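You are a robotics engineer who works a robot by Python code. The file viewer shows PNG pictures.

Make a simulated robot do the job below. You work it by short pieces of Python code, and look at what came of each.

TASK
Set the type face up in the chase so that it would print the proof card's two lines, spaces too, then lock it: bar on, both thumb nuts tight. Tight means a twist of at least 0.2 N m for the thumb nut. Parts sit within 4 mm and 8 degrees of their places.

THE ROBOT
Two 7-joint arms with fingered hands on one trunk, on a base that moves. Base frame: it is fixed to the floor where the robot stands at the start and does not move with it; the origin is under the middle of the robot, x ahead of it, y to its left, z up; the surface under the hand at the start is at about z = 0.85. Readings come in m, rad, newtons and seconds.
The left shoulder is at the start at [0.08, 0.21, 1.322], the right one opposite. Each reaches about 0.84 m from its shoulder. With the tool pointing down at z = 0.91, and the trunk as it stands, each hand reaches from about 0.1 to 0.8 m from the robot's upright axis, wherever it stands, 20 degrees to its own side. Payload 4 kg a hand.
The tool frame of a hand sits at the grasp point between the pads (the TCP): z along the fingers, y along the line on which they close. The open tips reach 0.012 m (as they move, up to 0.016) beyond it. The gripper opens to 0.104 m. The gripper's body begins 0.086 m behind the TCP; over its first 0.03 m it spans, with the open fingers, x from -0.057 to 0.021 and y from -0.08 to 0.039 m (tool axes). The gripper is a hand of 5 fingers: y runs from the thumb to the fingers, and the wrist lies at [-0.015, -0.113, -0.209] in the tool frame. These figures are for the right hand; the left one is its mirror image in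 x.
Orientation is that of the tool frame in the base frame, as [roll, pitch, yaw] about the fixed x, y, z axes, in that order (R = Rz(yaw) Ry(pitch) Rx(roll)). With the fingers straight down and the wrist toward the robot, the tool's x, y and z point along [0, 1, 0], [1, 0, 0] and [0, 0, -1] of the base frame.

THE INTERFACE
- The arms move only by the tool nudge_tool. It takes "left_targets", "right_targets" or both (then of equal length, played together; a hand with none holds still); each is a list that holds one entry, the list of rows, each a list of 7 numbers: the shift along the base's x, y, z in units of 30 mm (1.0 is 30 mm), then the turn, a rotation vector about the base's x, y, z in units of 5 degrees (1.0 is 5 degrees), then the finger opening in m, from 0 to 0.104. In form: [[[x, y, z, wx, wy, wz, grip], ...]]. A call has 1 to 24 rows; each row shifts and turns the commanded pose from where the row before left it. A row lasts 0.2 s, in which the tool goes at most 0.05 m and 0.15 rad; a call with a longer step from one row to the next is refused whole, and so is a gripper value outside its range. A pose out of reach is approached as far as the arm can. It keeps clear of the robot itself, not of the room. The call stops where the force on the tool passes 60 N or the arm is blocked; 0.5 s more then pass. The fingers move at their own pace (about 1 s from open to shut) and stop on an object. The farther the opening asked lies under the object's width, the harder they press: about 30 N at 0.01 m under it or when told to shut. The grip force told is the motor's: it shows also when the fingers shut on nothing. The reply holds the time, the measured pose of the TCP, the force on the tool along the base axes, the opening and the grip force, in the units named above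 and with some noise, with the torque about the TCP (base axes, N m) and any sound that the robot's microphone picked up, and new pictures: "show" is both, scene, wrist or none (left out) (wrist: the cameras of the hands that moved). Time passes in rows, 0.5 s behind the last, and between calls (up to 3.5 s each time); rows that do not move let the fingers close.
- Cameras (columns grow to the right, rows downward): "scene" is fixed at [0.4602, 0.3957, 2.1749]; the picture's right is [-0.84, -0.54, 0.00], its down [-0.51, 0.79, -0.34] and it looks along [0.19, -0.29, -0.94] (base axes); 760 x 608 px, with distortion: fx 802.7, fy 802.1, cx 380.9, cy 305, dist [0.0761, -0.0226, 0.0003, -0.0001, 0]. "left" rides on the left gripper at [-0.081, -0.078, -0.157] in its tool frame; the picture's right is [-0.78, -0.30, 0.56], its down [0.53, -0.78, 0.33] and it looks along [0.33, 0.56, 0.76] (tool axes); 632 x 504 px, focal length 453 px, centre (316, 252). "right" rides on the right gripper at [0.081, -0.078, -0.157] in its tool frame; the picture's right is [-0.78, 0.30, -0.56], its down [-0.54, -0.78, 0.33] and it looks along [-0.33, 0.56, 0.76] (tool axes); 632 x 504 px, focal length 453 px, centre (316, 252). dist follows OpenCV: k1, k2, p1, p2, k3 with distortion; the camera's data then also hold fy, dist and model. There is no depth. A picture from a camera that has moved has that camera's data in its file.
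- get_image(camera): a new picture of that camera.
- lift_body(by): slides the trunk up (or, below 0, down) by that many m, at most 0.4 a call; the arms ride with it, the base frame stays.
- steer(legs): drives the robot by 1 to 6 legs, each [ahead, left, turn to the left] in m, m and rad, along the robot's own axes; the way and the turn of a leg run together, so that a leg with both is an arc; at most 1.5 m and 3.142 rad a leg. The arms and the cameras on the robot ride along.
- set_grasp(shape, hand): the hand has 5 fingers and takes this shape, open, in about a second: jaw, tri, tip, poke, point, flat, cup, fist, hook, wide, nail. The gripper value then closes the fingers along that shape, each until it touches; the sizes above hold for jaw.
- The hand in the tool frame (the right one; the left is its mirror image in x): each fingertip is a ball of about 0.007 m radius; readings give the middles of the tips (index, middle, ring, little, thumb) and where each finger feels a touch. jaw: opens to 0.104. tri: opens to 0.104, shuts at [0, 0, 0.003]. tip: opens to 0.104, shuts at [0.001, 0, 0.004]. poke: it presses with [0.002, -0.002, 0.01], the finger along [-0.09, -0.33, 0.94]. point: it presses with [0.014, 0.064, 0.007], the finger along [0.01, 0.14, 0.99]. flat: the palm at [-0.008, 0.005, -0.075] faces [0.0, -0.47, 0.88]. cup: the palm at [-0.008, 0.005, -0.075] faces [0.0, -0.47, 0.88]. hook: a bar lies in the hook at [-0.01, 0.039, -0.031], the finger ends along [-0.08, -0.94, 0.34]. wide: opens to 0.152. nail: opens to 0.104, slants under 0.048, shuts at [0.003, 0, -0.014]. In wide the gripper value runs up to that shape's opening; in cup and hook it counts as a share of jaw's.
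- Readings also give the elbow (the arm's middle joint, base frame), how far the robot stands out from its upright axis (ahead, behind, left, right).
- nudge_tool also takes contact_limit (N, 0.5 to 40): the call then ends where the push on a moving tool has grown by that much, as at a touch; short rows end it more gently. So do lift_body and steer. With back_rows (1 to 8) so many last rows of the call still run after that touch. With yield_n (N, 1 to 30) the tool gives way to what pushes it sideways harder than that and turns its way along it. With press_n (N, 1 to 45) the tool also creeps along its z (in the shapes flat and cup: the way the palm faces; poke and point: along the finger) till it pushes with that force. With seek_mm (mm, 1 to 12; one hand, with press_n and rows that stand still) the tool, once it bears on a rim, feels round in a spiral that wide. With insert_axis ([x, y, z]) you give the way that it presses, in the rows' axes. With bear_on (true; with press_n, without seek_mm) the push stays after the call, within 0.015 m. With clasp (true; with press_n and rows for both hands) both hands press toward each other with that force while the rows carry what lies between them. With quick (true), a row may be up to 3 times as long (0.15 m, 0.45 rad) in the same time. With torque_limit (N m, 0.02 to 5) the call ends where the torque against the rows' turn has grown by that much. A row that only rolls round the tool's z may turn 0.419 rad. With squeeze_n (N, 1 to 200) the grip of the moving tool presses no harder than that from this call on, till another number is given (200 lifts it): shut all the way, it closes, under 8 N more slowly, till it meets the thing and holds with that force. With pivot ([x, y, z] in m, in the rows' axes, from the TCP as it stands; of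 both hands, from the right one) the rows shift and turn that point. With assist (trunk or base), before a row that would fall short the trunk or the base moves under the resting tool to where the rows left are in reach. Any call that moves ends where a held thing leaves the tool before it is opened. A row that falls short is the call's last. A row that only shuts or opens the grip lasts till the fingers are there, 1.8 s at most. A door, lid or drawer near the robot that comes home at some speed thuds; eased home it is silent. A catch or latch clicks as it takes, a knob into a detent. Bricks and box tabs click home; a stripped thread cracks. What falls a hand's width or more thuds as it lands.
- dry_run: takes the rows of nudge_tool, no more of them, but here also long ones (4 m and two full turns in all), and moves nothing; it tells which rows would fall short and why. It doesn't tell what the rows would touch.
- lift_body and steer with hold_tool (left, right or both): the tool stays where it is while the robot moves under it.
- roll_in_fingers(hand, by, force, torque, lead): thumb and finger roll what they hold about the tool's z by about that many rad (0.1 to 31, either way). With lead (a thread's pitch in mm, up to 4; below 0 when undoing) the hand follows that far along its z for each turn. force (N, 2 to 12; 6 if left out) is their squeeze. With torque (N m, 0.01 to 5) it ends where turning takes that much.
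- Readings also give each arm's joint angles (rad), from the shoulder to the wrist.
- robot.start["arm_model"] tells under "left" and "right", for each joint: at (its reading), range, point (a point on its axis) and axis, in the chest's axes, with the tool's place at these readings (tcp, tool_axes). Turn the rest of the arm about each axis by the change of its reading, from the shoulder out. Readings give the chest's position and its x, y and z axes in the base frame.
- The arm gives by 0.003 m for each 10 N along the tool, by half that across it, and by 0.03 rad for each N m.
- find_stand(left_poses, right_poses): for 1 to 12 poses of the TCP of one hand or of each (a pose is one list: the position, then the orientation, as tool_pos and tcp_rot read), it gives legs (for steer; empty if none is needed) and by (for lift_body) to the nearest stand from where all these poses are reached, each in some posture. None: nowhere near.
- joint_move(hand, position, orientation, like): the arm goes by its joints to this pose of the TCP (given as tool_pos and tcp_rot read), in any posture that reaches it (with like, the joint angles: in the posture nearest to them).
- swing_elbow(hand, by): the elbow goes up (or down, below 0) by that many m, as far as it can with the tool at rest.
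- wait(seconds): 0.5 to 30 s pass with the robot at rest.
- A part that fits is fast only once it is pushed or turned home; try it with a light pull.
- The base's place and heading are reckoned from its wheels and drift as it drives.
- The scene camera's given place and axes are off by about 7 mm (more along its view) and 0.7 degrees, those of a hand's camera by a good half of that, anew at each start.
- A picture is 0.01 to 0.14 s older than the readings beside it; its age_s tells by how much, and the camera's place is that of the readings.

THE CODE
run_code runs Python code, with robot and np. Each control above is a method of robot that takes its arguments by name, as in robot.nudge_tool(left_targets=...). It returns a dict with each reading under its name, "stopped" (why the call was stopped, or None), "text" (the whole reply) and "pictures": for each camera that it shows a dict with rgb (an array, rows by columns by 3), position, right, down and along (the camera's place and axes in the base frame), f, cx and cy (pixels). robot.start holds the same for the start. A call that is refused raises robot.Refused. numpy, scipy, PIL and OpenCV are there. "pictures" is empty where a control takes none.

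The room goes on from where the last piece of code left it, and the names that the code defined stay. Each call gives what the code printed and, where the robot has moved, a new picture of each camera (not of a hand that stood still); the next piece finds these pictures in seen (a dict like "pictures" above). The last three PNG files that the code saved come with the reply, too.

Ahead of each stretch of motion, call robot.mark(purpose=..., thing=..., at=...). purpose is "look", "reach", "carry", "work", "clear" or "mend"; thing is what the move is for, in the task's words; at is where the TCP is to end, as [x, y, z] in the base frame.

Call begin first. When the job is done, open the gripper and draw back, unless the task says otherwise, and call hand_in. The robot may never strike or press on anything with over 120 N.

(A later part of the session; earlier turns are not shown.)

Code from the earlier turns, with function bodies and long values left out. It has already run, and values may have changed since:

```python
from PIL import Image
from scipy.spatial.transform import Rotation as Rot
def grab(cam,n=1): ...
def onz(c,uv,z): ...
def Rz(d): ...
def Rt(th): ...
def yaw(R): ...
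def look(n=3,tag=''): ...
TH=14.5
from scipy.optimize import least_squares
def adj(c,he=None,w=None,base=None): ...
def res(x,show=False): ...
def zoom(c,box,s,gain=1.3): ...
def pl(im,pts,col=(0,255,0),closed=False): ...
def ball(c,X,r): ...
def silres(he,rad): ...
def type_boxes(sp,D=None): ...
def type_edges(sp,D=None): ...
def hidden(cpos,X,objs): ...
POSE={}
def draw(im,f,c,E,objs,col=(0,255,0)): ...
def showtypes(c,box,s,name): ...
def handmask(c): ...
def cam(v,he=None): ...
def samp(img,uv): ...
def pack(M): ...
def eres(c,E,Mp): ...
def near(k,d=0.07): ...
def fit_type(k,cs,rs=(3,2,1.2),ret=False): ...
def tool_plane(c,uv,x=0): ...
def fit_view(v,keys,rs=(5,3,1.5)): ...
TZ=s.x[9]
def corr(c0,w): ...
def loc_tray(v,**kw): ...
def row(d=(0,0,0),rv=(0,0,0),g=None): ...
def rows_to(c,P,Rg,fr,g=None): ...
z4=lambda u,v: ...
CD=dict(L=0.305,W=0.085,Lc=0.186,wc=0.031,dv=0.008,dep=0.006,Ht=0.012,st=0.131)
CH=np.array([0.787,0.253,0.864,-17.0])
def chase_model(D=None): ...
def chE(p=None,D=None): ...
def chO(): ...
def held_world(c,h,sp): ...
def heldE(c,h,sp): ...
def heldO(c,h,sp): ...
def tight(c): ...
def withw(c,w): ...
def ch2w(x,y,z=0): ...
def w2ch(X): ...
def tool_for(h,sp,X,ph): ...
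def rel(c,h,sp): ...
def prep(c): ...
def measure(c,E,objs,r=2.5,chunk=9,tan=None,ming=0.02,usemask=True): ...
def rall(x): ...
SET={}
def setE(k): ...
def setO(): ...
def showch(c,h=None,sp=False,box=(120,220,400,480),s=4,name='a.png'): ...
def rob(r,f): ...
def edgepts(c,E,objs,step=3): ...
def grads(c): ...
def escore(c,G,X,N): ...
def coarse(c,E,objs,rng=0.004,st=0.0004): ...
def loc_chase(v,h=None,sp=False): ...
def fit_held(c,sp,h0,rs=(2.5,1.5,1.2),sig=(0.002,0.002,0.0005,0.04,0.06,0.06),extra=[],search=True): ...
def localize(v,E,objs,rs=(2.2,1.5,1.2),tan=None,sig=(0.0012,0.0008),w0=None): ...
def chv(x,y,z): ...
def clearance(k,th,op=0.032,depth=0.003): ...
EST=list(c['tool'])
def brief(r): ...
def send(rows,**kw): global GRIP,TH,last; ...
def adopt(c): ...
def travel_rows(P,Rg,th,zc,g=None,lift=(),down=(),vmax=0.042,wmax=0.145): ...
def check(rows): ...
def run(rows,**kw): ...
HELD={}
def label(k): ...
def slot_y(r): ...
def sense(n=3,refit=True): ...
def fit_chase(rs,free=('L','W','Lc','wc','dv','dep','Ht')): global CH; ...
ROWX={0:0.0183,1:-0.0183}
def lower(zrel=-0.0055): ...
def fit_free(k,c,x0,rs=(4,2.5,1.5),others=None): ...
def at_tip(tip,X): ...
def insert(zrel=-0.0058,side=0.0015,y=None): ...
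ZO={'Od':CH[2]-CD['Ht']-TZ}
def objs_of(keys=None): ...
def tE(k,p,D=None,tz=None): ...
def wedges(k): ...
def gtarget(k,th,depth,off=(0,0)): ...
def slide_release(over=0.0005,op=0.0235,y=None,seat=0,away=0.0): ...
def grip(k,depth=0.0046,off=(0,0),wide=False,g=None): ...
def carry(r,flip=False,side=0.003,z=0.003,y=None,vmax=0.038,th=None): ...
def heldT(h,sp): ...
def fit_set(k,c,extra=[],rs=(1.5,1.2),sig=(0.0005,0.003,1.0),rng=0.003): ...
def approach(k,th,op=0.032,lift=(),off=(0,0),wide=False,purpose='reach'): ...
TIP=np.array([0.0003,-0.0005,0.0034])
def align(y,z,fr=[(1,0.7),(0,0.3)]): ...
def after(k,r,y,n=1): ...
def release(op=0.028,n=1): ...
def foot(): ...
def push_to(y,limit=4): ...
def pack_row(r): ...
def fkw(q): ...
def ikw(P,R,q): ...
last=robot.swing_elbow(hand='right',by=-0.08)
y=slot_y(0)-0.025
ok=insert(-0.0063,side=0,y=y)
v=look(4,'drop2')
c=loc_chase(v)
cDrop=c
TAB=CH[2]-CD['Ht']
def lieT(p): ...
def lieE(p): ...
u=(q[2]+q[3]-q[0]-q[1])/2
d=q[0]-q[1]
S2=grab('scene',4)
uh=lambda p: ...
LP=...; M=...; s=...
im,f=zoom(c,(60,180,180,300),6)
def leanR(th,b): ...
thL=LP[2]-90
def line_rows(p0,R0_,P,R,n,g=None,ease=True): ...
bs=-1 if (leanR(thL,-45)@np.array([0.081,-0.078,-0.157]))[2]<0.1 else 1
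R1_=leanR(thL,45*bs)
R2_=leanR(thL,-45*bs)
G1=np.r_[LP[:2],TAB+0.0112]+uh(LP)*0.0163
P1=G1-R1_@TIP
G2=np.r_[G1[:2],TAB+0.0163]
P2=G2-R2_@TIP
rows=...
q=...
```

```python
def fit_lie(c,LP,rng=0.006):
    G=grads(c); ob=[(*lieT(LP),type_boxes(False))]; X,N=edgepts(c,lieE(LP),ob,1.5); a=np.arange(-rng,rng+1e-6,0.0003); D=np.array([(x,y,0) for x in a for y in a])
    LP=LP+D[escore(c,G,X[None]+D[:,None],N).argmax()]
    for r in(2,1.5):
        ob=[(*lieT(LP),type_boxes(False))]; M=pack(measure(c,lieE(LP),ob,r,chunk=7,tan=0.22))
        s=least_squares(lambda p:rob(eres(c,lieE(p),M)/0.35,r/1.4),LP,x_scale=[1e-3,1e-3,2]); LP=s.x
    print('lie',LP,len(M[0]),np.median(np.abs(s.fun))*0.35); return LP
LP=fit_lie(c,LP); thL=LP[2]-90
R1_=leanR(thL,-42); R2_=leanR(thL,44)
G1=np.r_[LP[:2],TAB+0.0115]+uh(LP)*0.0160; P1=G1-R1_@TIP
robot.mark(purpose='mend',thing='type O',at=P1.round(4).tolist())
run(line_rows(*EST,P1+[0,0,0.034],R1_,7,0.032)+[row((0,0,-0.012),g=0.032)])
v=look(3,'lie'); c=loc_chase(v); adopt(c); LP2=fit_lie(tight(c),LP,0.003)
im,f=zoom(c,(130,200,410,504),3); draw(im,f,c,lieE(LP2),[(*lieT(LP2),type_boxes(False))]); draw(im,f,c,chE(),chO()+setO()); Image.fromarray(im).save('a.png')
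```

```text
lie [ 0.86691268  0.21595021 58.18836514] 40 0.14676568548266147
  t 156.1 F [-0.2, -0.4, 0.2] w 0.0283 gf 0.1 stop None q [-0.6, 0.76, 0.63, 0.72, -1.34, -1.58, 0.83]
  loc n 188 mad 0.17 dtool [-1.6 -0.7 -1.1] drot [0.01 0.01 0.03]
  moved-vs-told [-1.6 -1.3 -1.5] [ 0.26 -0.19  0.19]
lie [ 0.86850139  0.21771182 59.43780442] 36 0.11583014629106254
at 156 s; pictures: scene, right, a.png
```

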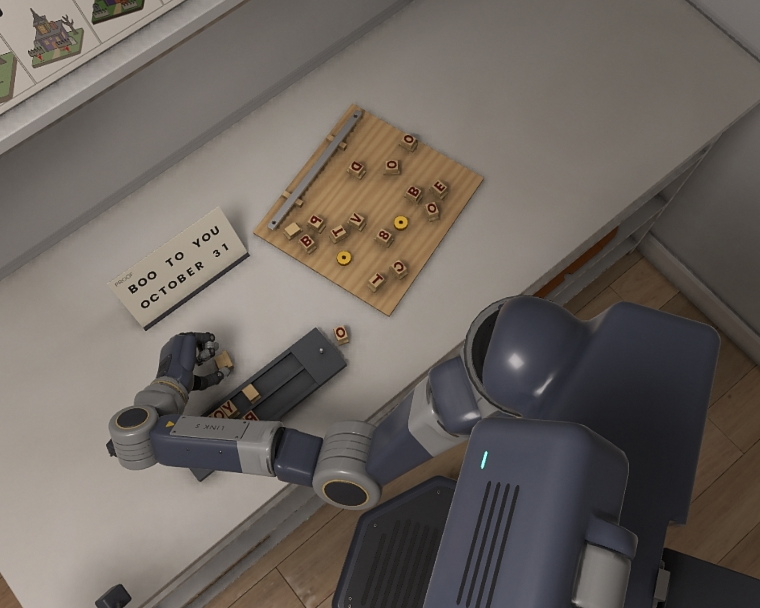

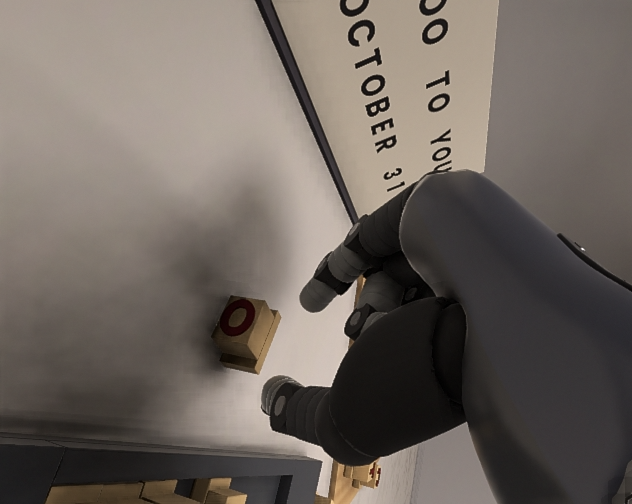

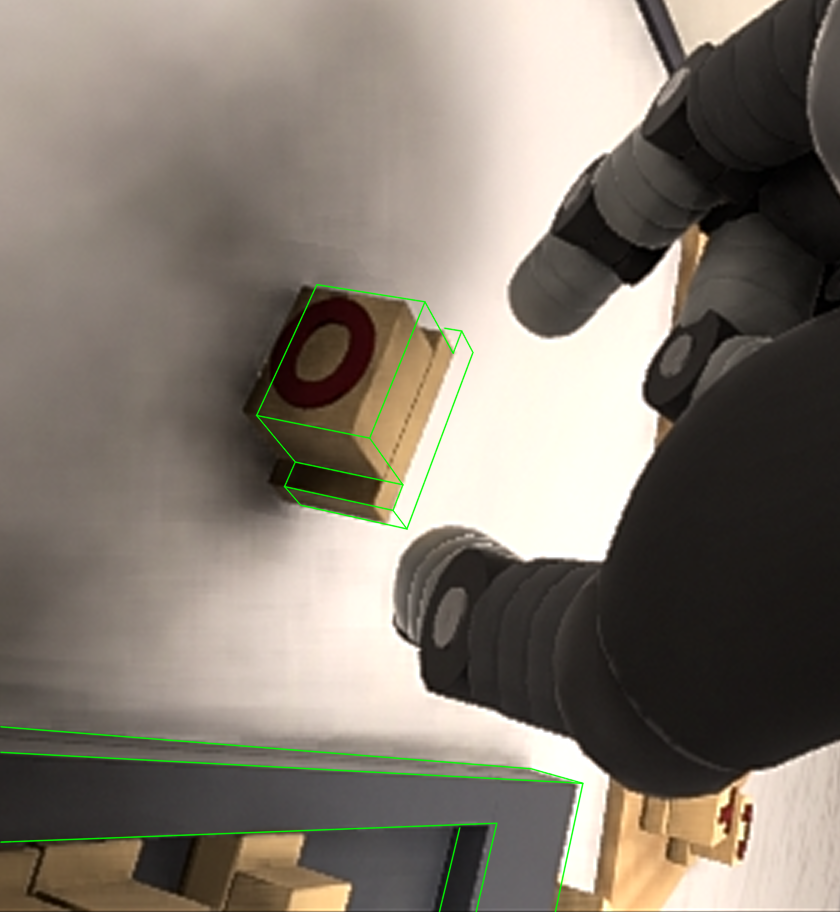

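```python
def lieT(p):
    u=np.array([np.cos(np.radians(p[2])),np.sin(np.radians(p[2])),0]); ey=np.array([0,0,1.]); ex=np.cross(ey,u)
    return np.array([ex,ey,u]).T,np.r_[p[:2],(p[3] if len(p)>3 else TAB)+0.009]
cL2=tight(c); x0=np.r_[LP,TAB]; best=[]
for dz in np.arange(-0.005,0.002,0.0003):
    ray_=np.r_[LP[:2],TAB]-cDrop['position']; p=x0.copy(); p[[0,1,3]]+=ray_/ray_[2]*dz
    X,N=edgepts(cL2,lieE(p),[(*lieT(p),type_boxes(False))],1.5); best.append((escore(cL2,grads(cL2),X,N)[0],dz,p))
p=max(best,key=lambda b:b[0])[2]; print(p)
for r in(2.5,1.5):
    Ms=[(cc,pack(measure(cc,lieE(p),[(*lieT(p),type_boxes(False))],r,chunk=7,tan=0.22))) for cc in(cDrop,cL2)]
    s=least_squares(lambda p:np.concatenate([rob(eres(cc,lieE(p),M)/0.35,r/1.4) for cc,M in Ms]),p,x_scale=[1e-3,1e-3,2,1e-3]); p=s.x
print(p,TAB,np.median(np.abs(s.fun))*.35); LP3=p
im,f=zoom(c,(0,270,400,504),3,1.6); draw(im,f,c,lieE(p),[(*lieT(p),type_boxes(False))]); draw(im,f,c,chE(),chO()+setO())
for k in SET: draw(im,f,c,setE(k),chO()+setO(),(0,255,255))
Image.fromarray(np.vstack([im,zoom(c,(0,270,400,504),3,1.6)[0]])).save('a.png')
```

```text
[ 0.86844667  0.21491959 58.18836514  0.84869384]
[ 0.86788307  0.21523323 58.62303876  0.84849582] 0.8527938354919705 0.14552514666014477
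at 156 s; pictures: a.png
```

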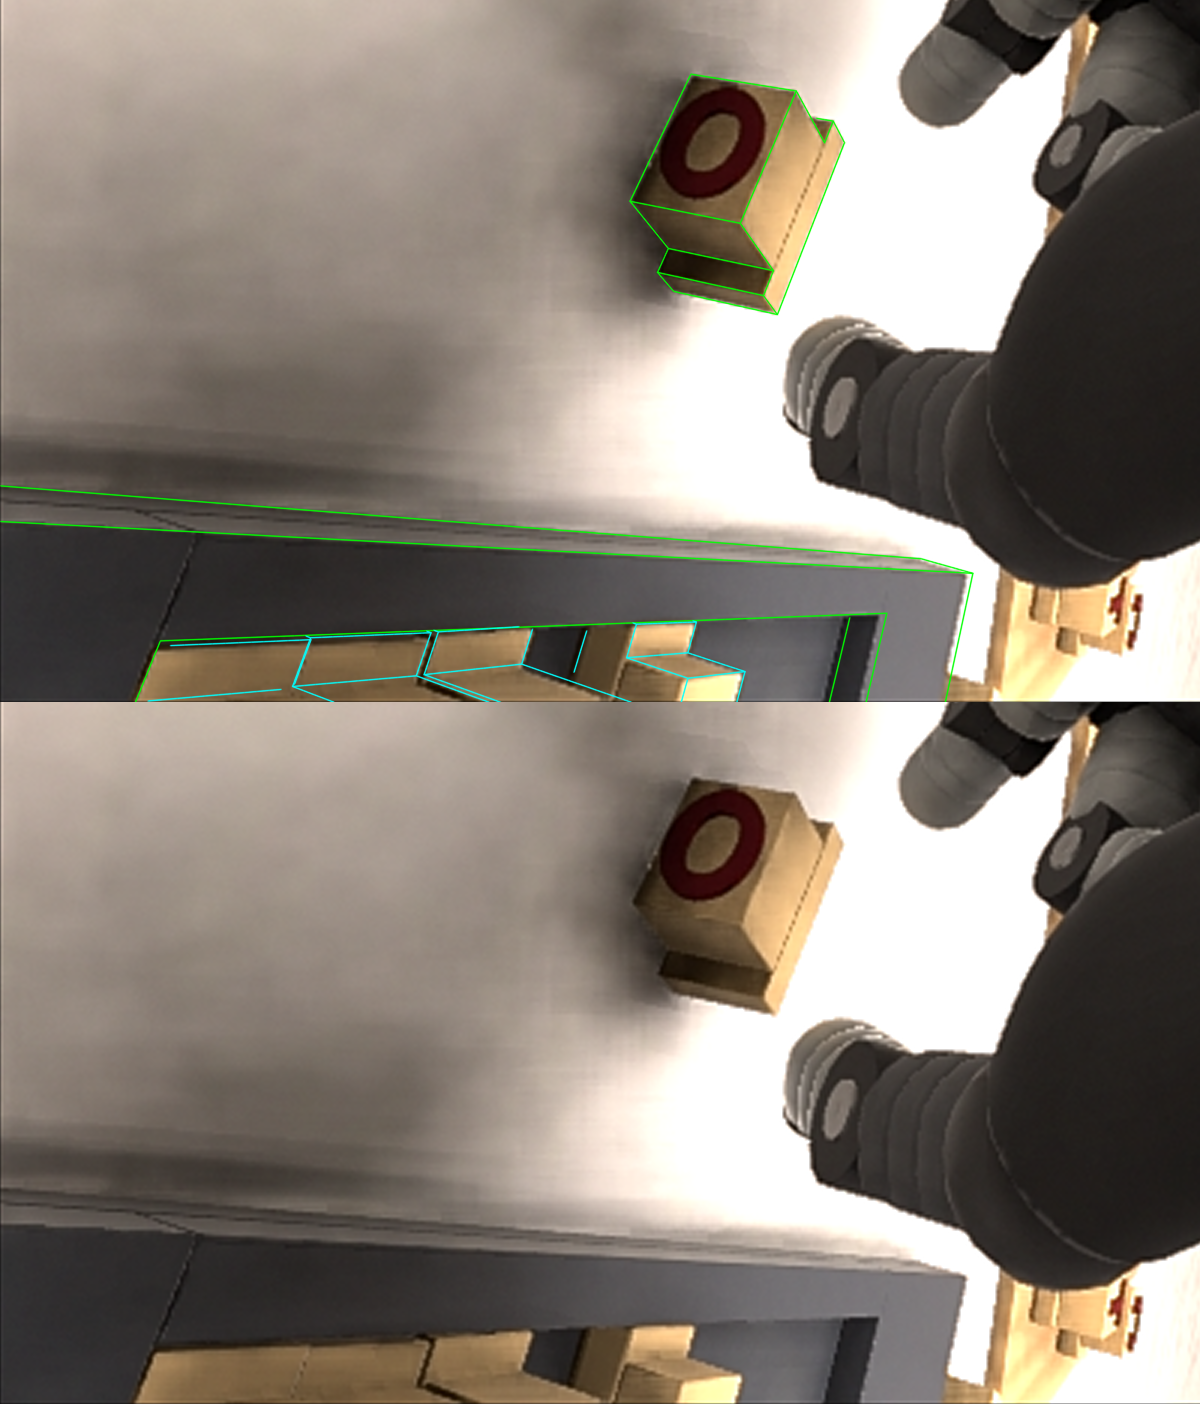

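```python
LP=LP3[:3].copy(); thL=LP[2]-90; R1_=leanR(thL,-42); R2_=leanR(thL,44)
G1=np.r_[LP[:2],LP3[3]+0.0112]+uh(LP)*0.0158; P1=G1-R1_@TIP
r=send(rows_to({'tool':EST},P1,R1_,[(0.8,0.3),(0.2,0.3),(0,0.25),(0,0.15)]),contact_limit=4)
v=look(2,'lie2'); c=cam(v); Image.fromarray(zoom(c,(220,260,380,430),5,1.8)[0]).save('a.png')
if not r['stopped']:
    VERB=True; send([row(g=0.0172)],squeeze_n=5); VERB=False; print(last['right_fingertips'])
    v=look(2,'lie3'); c=cam(v); Image.fromarray(zoom(c,(220,260,380,430),5,1.8)[0]).save('b.png')
```

```text
t 157.5 F [0.4, 0.3, 0.4] w 0.0283 gf 0.0 stop None q [-0.55, 0.78, 0.61, 0.58, -1.35, -1.54, 0.91]
  t 158.4 F [-0.6, -0.7, 0.2] w 0.0197 gf 4.5 stop None q [-0.55, 0.78, 0.61, 0.58, -1.35, -1.54, 0.91]
  > right_mean force: [0.16, 0.03, 0.32]
  > right_touch: [[0.0003, 0.0104, 0.0036], -, -, -, [0.0003, -0.0115, 0.0021]]
[[-0.0001, 0.0154, 0.0042], [-0.0075, -0.0042, -0.0497], [-0.0249, -0.0072, -0.0585], [-0.0364, -0.0082, -0.0636], [-0.0002, -0.0182, 0.0024]]
at 158 s; pictures: scene, right, a.png, b.png
```

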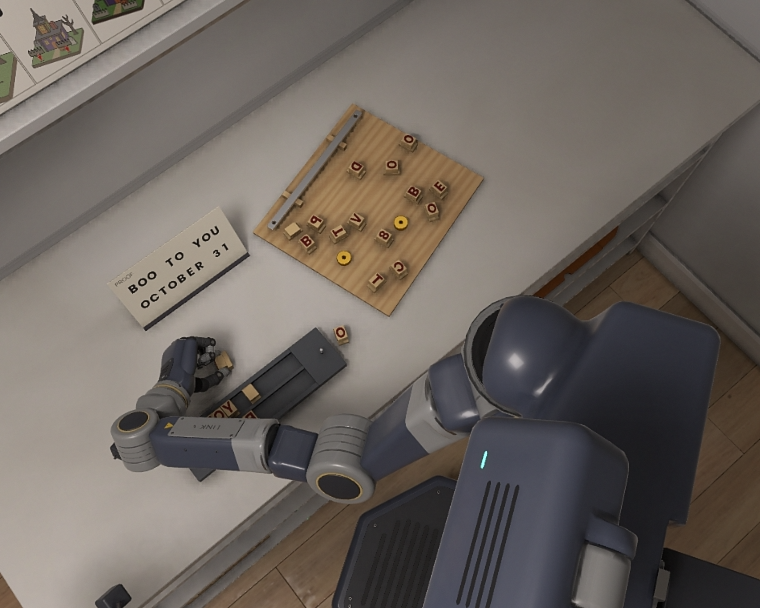

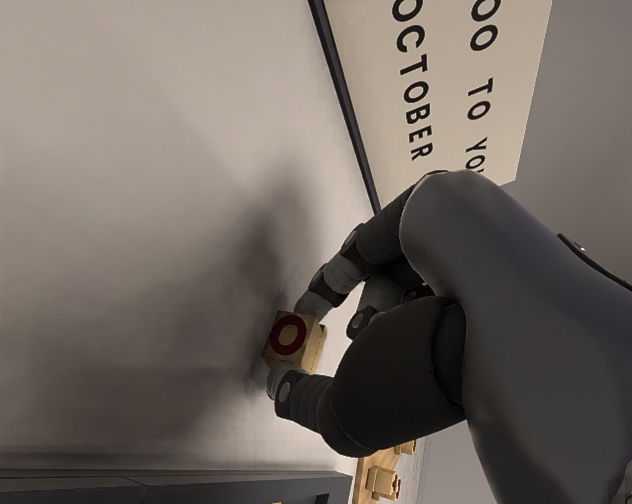

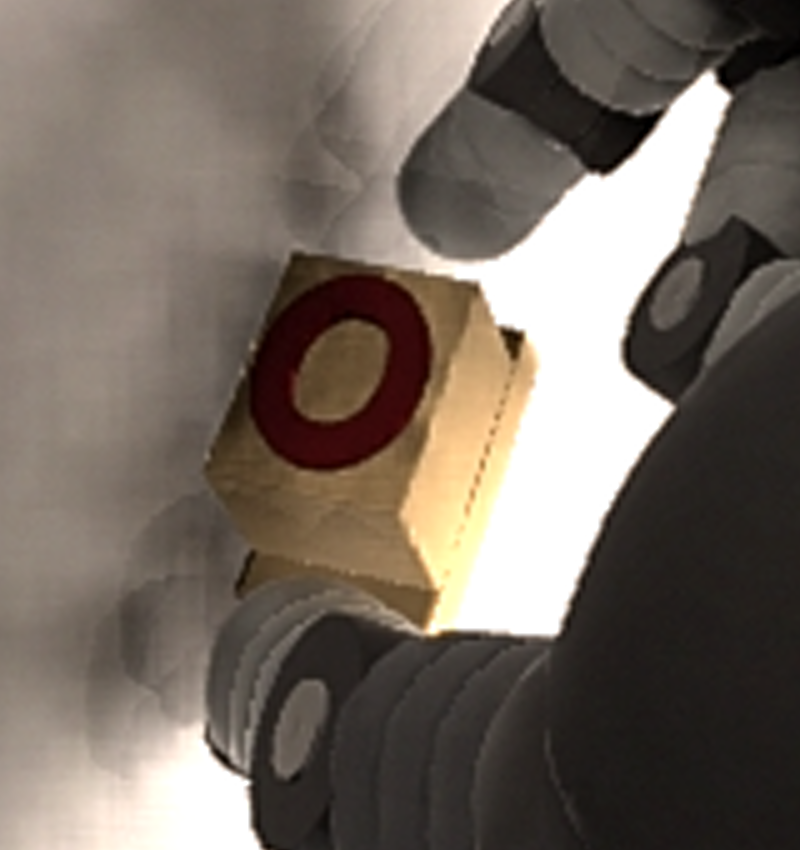

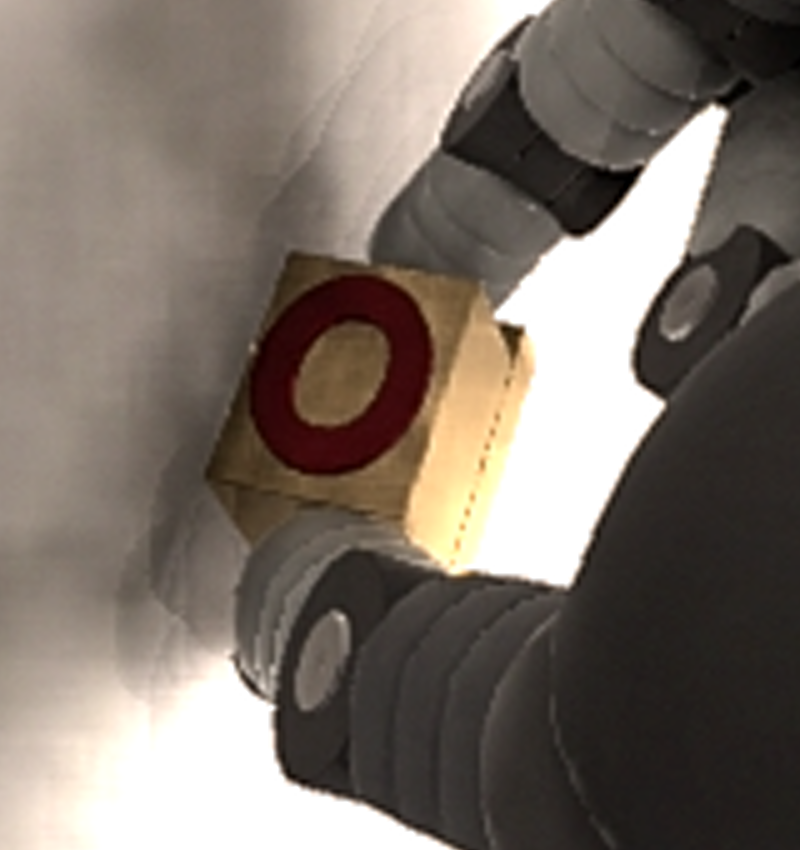

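```python
G2=np.r_[G1[:2],LP3[3]+0.0158]; P2=G2-R2_@TIP
robot.mark(purpose='mend',thing='type O',at=P2.round(4).tolist())
up=np.array([0,0,0.015])
rows=[row(up*0.4),row(up*0.6)]+line_rows(EST[0]+up,EST[1],P2+[0,0,0.008],R2_,14)
r=run(rows); print(last['right_fingertips'])
v=look(3,'erect'); c=loc_chase(v); adopt(c)
# the block as carried rigidly
Rb0,tb0=lieT(LP3); Rh=R1_.T@Rb0; th_=R1_.T@(tb0-P1)
def rigidT(c,x): p,R=c['tool']; return Rot.from_rotvec(x[3:]).as_matrix()@R@Rh,p+R@th_+x[:3]
def rigidE(c,x): R,t=rigidT(c,x); return type_edges(False)@R.T+t
x=np.zeros(6); ct=tight(c)
for r_ in(4,2.5,1.5):
    M=pack(measure(ct,rigidE(c,x),[(*rigidT(c,x),type_boxes(False))],r_,chunk=7,tan=0.22))
    x=least_squares(lambda y:np.r_[rob(eres(c,rigidE(c,y),M)/0.35,r_/1.4),y[:3]/0.0015,y[3:]/0.06],x,x_scale=[1e-3]*3+[.05]*3).x
Rb,tb=rigidT(c,x); print(x.round(4),tb,Rb[:,2])
im,f=zoom(c,(200,240,420,460),4); draw(im,f,c,rigidE(c,x),[(Rb,tb,type_boxes(False))]); Image.fromarray(im).save('a.png')
```

```text
t 162.2 F [0.4, 0.2, -0.1] w 0.019 gf 4.4 stop None q [-0.97, -0.21, 0.9, 1.6, -0.02, -0.52, 1.24]
[[-0.0001, 0.0154, 0.0042], [-0.0091, -0.0041, -0.0519], [-0.0252, -0.0059, -0.0605], [-0.0359, -0.0079, -0.0658], [-0.0002, -0.0182, 0.0024]]
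  loc n 52 mad 0.12 dtool [ 0.9 -0.3  0.3] drot [ 0.01 -0.01 -0.04]
  moved-vs-told [1.5 0.1 1.1] [-0.16  0.3   0.02]
[ 0.0003  0.0009 -0.0016  0.0016  0.0066  0.0114] [0.87839494 0.2306029  0.85581931] [0.04740794 0.06122418 0.99699754]
at 162 s; pictures: scene, right, a.png
```

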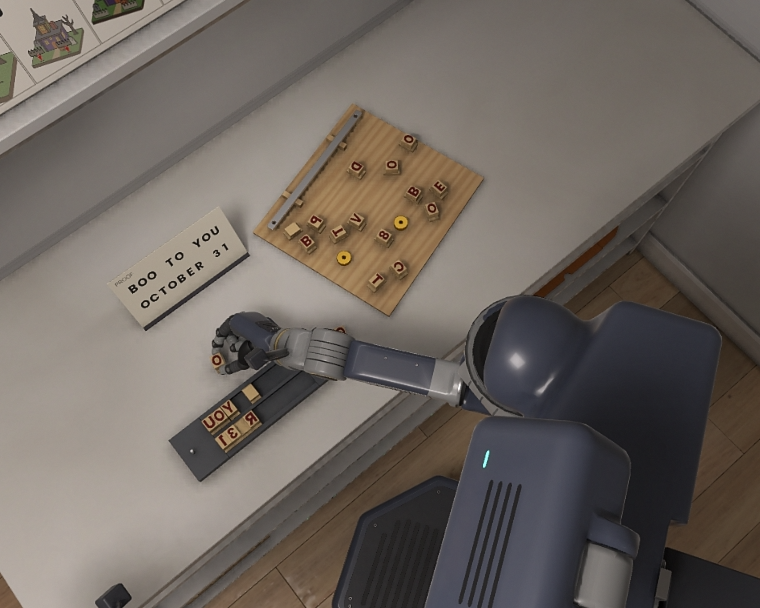

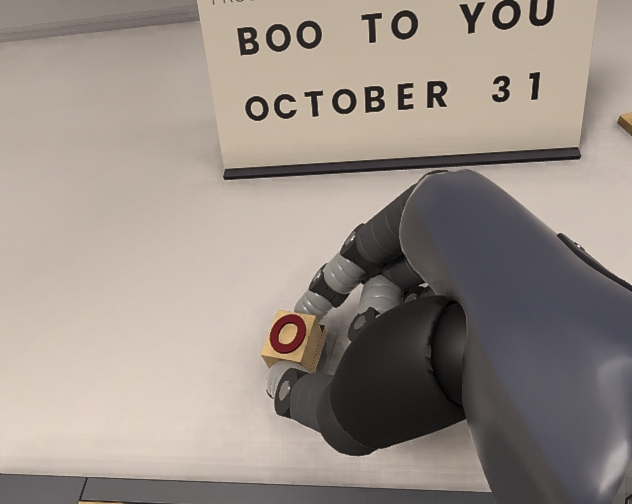

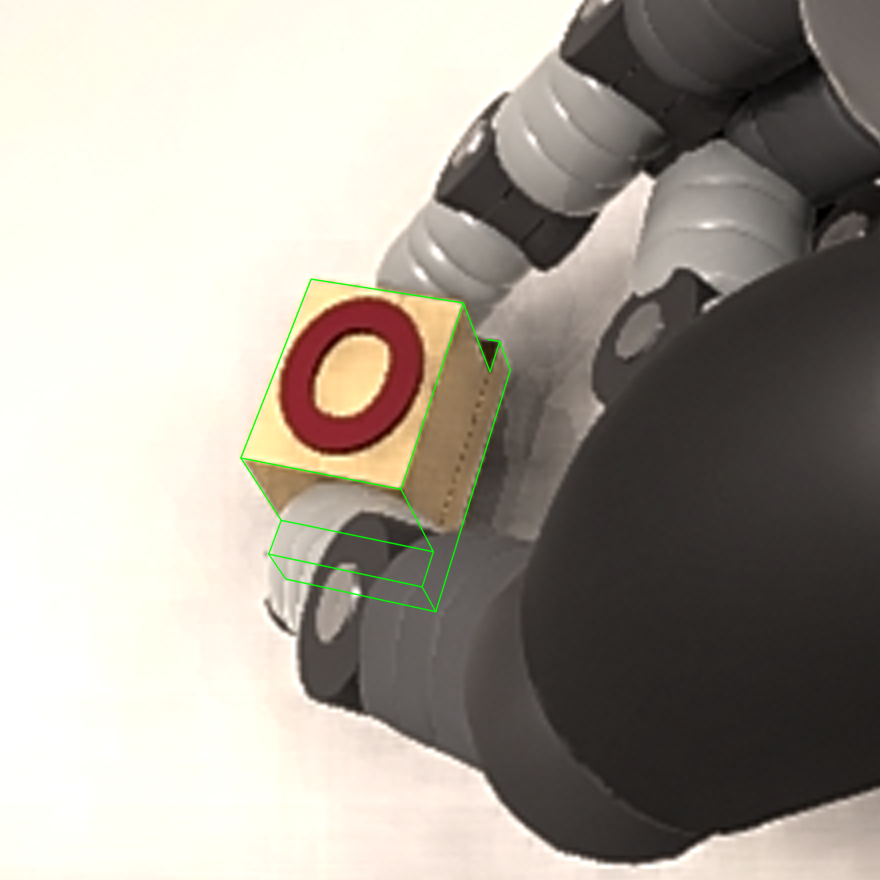

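```python
VERB=True
r=send([row((0,0,-0.003)),row((0,0,-0.0015)),row((0,0,-0.0012)),row((0,0,-0.001)),row((0,0,-0.001))],contact_limit=2.5)
VERB=False
v=look(2,'erect2'); c=loc_chase(v); adopt(c); Rb,tb=rigidT(c,x); print(tb)
Image.fromarray(zoom(c,(200,240,420,460),3)[0]).save('b.png')
```

```text
t 163.7 F [-0.4, 0.1, 0.0] w 0.0189 gf 5.3 stop None q [-0.96, -0.2, 0.9, 1.57, -0.03, -0.5, 1.24]
  > right_touch: [[-0.0002, 0.0101, 0.0036], -, -, -, [0.0001, -0.0117, 0.0039]]
  loc n 66 mad 0.11 dtool [ 0.9 -0.4  0. ] drot [ 0.01 -0.01 -0.07]
  moved-vs-told [0.4 1.4 1.4] [-0.11  0.    0.05]
[0.87878997 0.23191978 0.84947009]
at 164 s; pictures: scene, right, b.png
```

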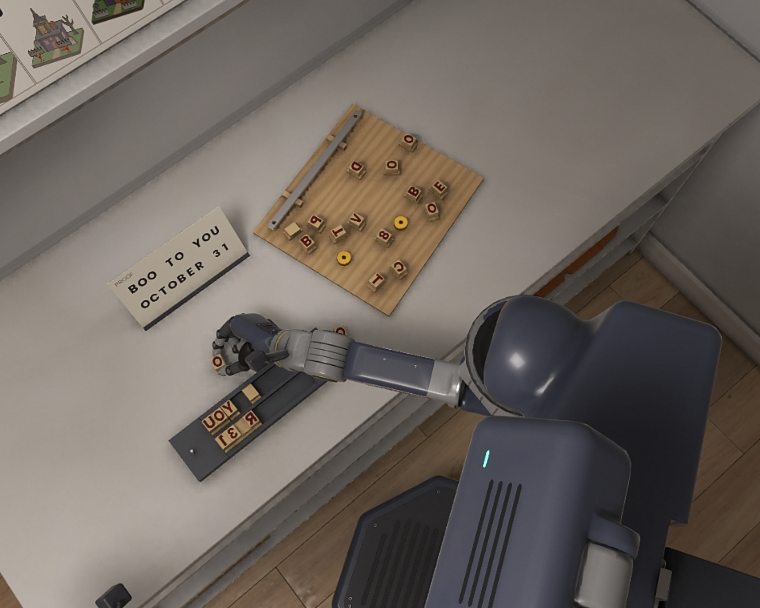

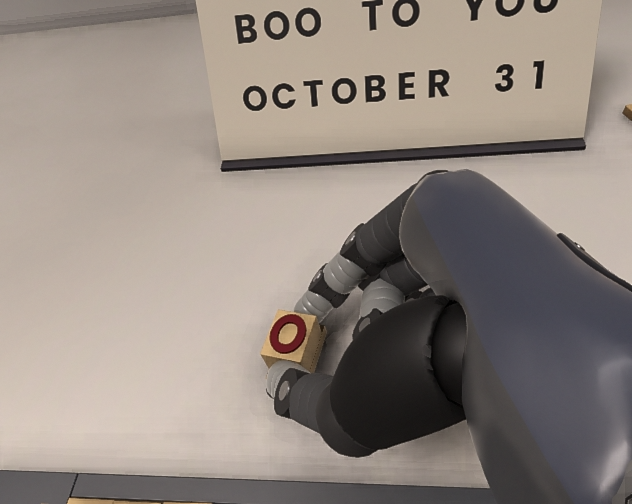

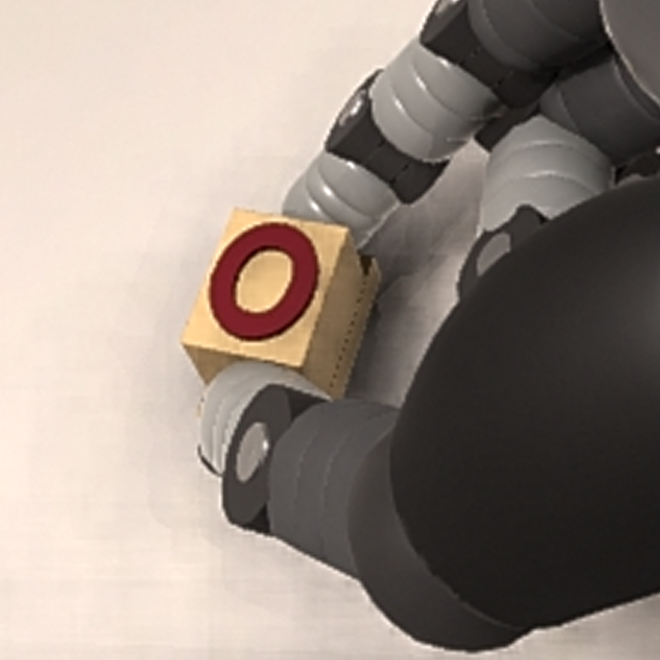

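```python
Rb,tb=rigidT(c,x)
send([row((0,0,-0.0013)),row(),row(g=0.033)])
POSE['Oa']=np.r_[tb[:2],thL]; ZO['Oa']=0.8495-TZ
P,R=gtarget('Oa',thL,0.0053)
run(line_rows(*EST,P+[0,0,0.012],R,7))
v2=look(3,'erect3'); c=loc_chase(v2); adopt(c)
def fit_table(k,cs,sigz=0.002):
    sp=k.startswith('sp'); p=np.r_[POSE[k],TZ+ZO[k]]; z0=p[3]
    E=lambda p:type_edges(sp)@Rz(p[2]).T+np.r_[p[:2],p[3]]; O=lambda p:[(Rz(p[2]),np.r_[p[:2],p[3]],type_boxes(sp))]
    cc=cs[-1]; X,N=edgepts(cc,E(p),O(p),1.5); a=np.arange(-0.005,0.0051,0.0003); D=np.array([(x,y,0) for x in a for y in a]); p[:2]+=D[escore(cc,grads(cc),X[None]+D[:,None],N).argmax()][:2]
    for r in(2.5,1.5,1.2):
        Ms=[(cc,pack(M)) for cc in cs for M in[measure(cc,E(p),O(p),r,chunk=7,tan=0.22)] if len(M)>4]
        s=least_squares(lambda p:np.concatenate([rob(eres(cc,E(p),M)/0.35,r/1.4) for cc,M in Ms]+[[(p[3]-z0)/sigz]]),p,x_scale=[1e-3,1e-3,2,1e-3]); p=s.x
    POSE[k]=p[:3]; ZO[k]=p[3]-TZ; print('  table fit',k,p.round(4),len(s.fun),round(np.median(np.abs(s.fun))*.35,2))
fit_table('Oa',[tight(c)]); showtypes(c,(160,200,440,480),3,'a.png')
```

```text
t 165.6 F [0.3, -0.7, -0.1] w 0.0332 gf 0.1 stop None q [-0.96, -0.2, 0.9, 1.56, -0.03, -0.49, 1.24]
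  > right_mean force: [-0.21, 0.0, 0.81]
  t 167.4 F [0.0, -0.2, 0.4] w 0.0332 gf 0.2 stop None q [-0.86, 0.37, 0.89, 1.45, -0.75, -1.22, 0.83]
  loc n 115 mad 0.12 dtool [-1.1  1.2 -2. ] drot [ 0.01  0.   -0.  ]
  moved-vs-told [-1.7 -1.2 -2.6] [ 0.04 -0.21 -0.  ]
  table fit Oa [  0.8778   0.2314 -31.1523   0.8489] 49 0.12
at 167 s; pictures: scene, right, a.png
```

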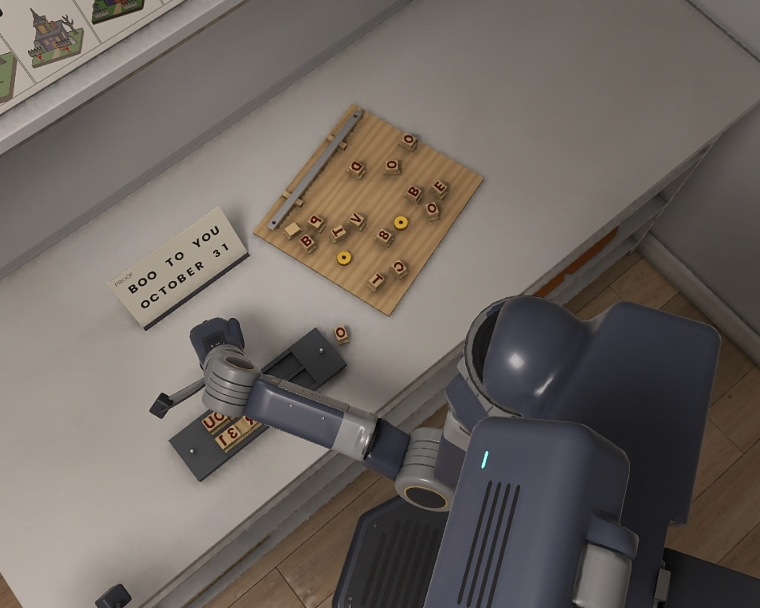

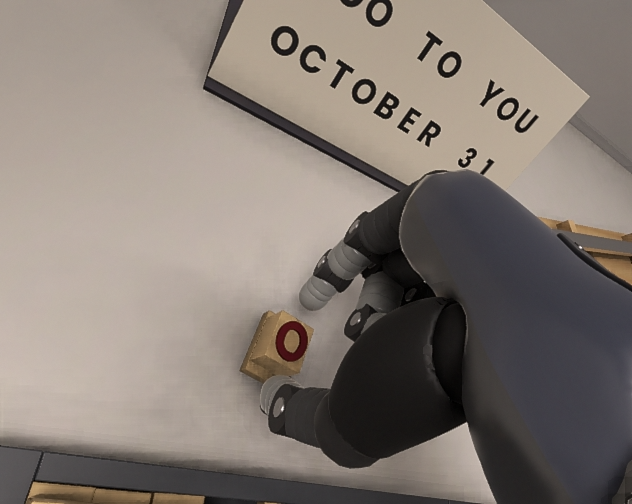

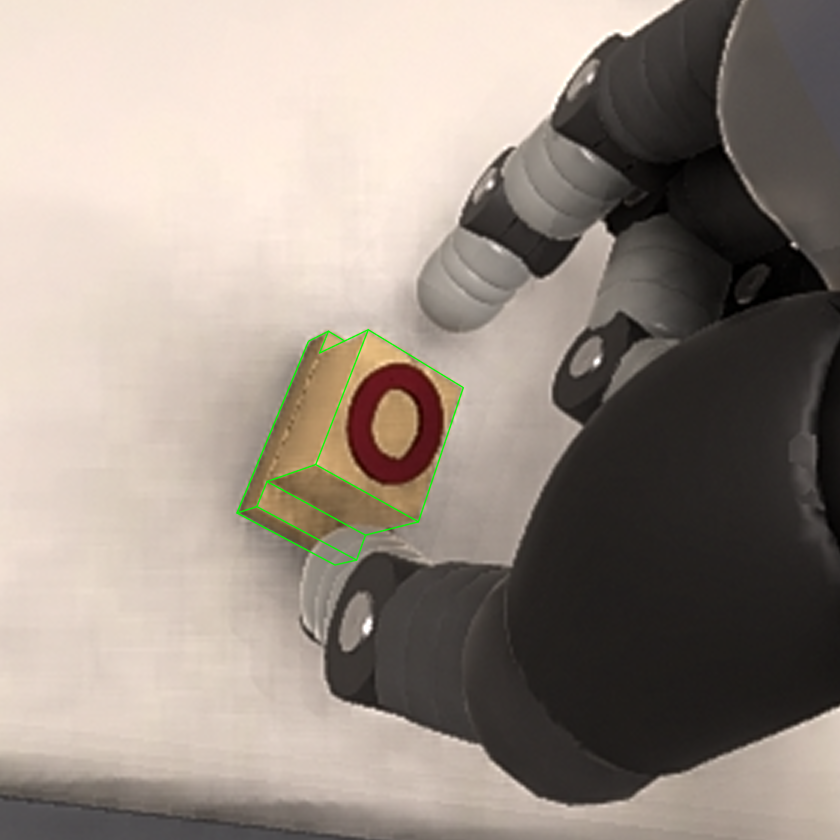

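```python
def grip(k,depth=0.0053,off=(-0.0005,0),wide=False,g=None):
    g=g or (0.0132 if wide else 0.0172)
    ph=POSE[k][2]+(90 if wide else 0); th=TH+((ph-TH+90)%180-90); P,R=gtarget(k,th,depth,off)
    send(rows_to({'tool':EST},P,R,[(0.8,0.35),(0.2,0.42),(0,0.23)])+[row(),row(g=g)],squeeze_n=5)
    t=np.array(last['right_fingertips']); print('  tips',t[0],t[4],last.get('right_touch'))
    HELD.update(k=k,sp=k.startswith('sp'),h=np.array([-off[0]*-1,(t[0,1]+t[4,1])/2+0.0003,TIP[2]-depth,0,0,0]),from_=POSE.pop(k),wide=wide)
    v=look(2,'grip'+k); c=cam(v); HELD['h']=fit_held(c,HELD['sp'],HELD['h'],sig=(0.002,0.002,0.0007,0.04,0.06,0.06)); HELD['v0']=v
    tc=last.get('right_touch'); assert tc and tc[0] and tc[4] and last['right_gripper_force']>2.5,'grip weak'
def carry(r,flip=False,side=0.003,z=0.003,y=None,vmax=0.028,wmax=0.125,zc=0.918):
    k,sp,h=HELD['k'],HELD['sp'],HELD['h']; ph=CH[3]+(180 if flip else 0); HELD.update(r=r,ph=ph)
    y=slot_y(r) if y is None else y
    P,R=tool_for(h,sp,ch2w(ROWX[r],y,-CD['dep']),ph); robot.mark(purpose=HELD.pop('purpose','carry'),thing='type '+label(k),at=P.round(4).tolist())
    P,R=tool_for(h,sp,ch2w(ROWX[r],y-side,z),ph)
    dn=max(0.911-P[2],0.008); th=(yaw(R)+130)%360-130; lf=max(0.904-EST[0][2],0.02)
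    rr=run(travel_rows(P,R,th,zc,None,lift=(lf*0.36,lf*0.64),down=(dn*0.65,dn*0.35),vmax=vmax,wmax=wmax))
    assert not rr['stopped']
    t=last['right_fingertips']; print('  tips',t[0],t[4])
    return sense()
def run(rows,**kw):
    check(rows)
    if len(rows)>24:
        r=send(rows[:24],**kw); rows=rows[24:]
        if r['stopped']: return r
    return send(rows,**kw)
robot.mark(purpose='mend',thing='type O',at=gtarget('Oa',thL,0.0053)[0].round(4).tolist())
grip('Oa'); c=carry(0,side=0.0035); showch(c,HELD['h'],name='b.png')
ok=insert(-0.0055,side=0.002)
c=sense(2,False); showch(c,HELD['h'])
```

```text
t 169.8 F [-0.2, -0.1, -0.1] w 0.0178 gf 3.2 stop None q [-0.86, 0.36, 0.89, 1.42, -0.75, -1.2, 0.84]
  > right_mean force: [0.21, -0.05, -0.11]
  tips [-0.0001  0.0145  0.0038] [ 0.0001 -0.0169  0.0028] [[0.0003, 0.0099, 0.0039], None, None, None, [0.0002, -0.0117, 0.0024]]
  held [ 0.6 -1.4 -2.1] [-0.9 -0.8 -0.9] n 39 mad 0.05
  t 172.1 F [0.8, -0.3, 0.3] w 0.0175 gf 1.7 stop None q [-1.06, -0.04, 0.82, 1.8, -0.42, -1.33, 0.84]
  tips [0.0007, 0.017, 0.0035] [0.0006, -0.0184, 0.0032]
  loc n 516 mad 0.21 dtool [ 0.1 -0.1 -0.4] drot [-0.04 -0.01 -0.  ]
  moved-vs-told [1.4 0.4 1.9] [ 0.1   0.06 -0.12]
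  held [ 0.8 -1.2 -1.9] [-0.5 -0.7 -0.1] n 42 mad 0.09
  set Y [18.78 45.02  0.86] n 53 mad 0.09 score 0.38
  set sp3 [18.81  2.38  0.05] n 46 mad 0.14 score 0.36
  set sp2 [-18.25  46.25   0.16] n 36 mad 0.18 score 0.36
  set R [-18.11  28.28   0.23] n 61 mad 0.11 score 0.36
  foot in chase mm [ 19.51 -18.2    4.71] rot [ 0.2  0.5 -0.9]
  t 173.4 F [0.7, -0.9, 0.0] w 0.0188 gf 4.2 stop None q [-1.06, -0.06, 0.8, 1.78, -0.42, -1.3, 0.86]
  loc n 509 mad 0.14 dtool [-0.1 -0.3 -0.8] drot [-0.02 -0.    0.01]
  moved-vs-told [-0.1  0.3  0.8] [-0.07  0.19  0.12]
  held [ 0.6 -1.2 -2. ] [-0.3  0.1  0.2] n 31 mad 0.1
  foot in chase mm [ 18.36 -17.35  -4.55] rot [ 0.7  0.3 -0.2]
at 173 s; pictures: scene, right, b.png, a.png
```

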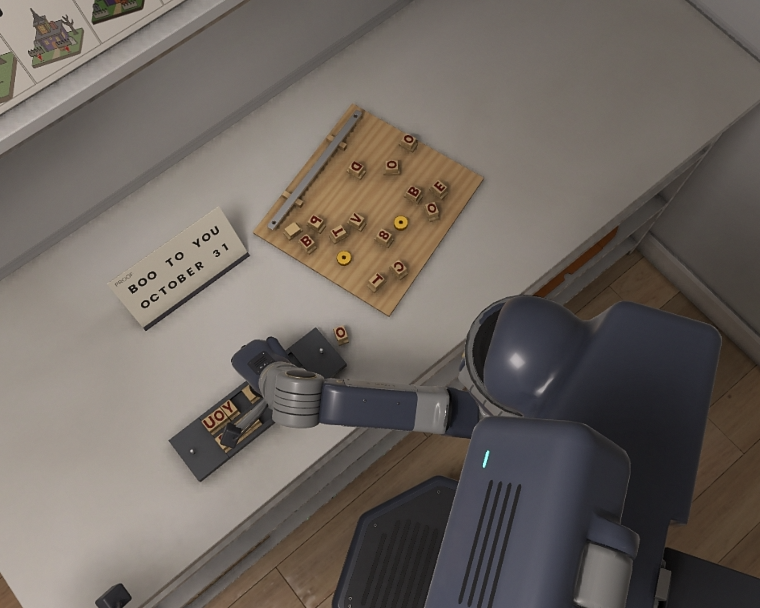

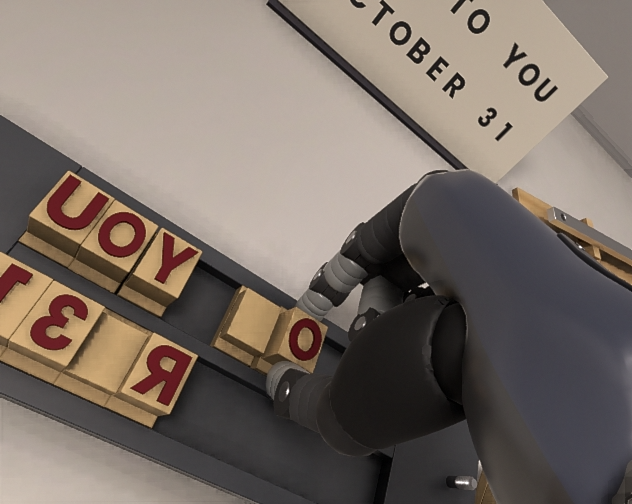

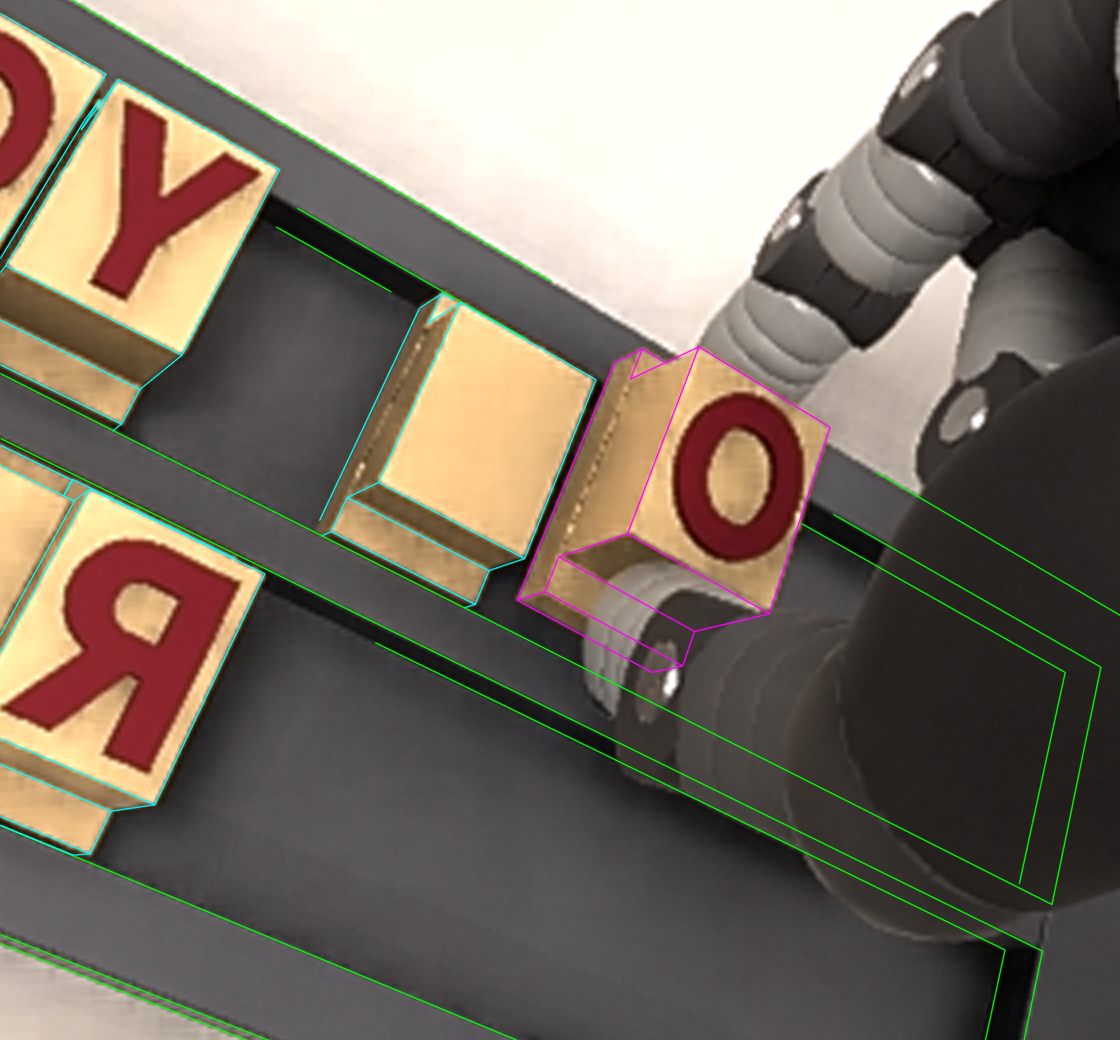

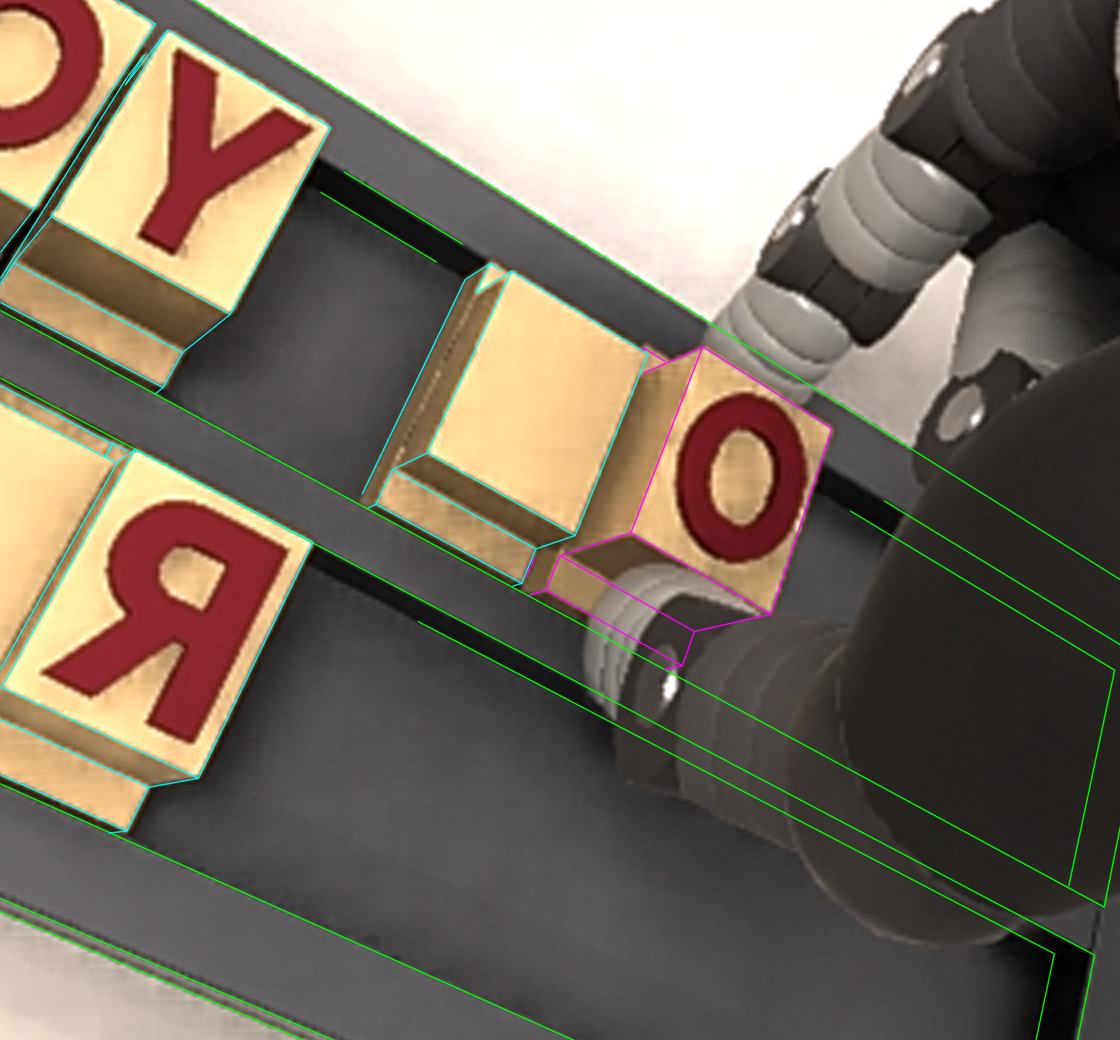

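```python
def push_to(y,zrel=-0.006,limit=4):
    X=foot(); dy=(y-X[1])*1000; dz=min(0,(zrel-X[2])*1000)
    if abs(dy)<6: st=[dy*0.7,dy*0.3]
    else: n=int(np.ceil((abs(dy)-2)/5)); st=[(dy-2)/n]*n+[1.3,0.7]
    return send([row(chv(0,s,dz if i==0 else 0)) for i,s in enumerate(st)],contact_limit=limit)
y=pack_row(0); print(y)
r=push_to(y+0.0005,-0.0058)
c=sense(2,False); showch(c,HELD['h'],box=(100,200,380,480),name='b.png')
if abs(HELD['X'][1]-y)<0.0012: c=release(0.025,n=3); showch(c,box=(60,200,380,480))
```

```text
0.010100000000000005
  t 175.5 F [0.1, -0.3, 0.9] w 0.0175 gf 3.8 stop None q [-1.06, 0.04, 0.79, 1.71, -0.49, -1.3, 0.86]
  loc n 451 mad 0.25 dtool [-0.2  1.1  0.2] drot [-0.01 -0.01  0.01]
  moved-vs-told [-0.2 -0.7 -1.3] [-0.07  0.04 -0.01]
  held [ 0.8 -1.2 -2. ] [-0.4 -4.3 -0.2] n 29 mad 0.05
  foot in chase mm [18.39  8.46 -7.06] rot [-3.8  0.3  0.3]
at 176 s; pictures: scene, right, b.png
```

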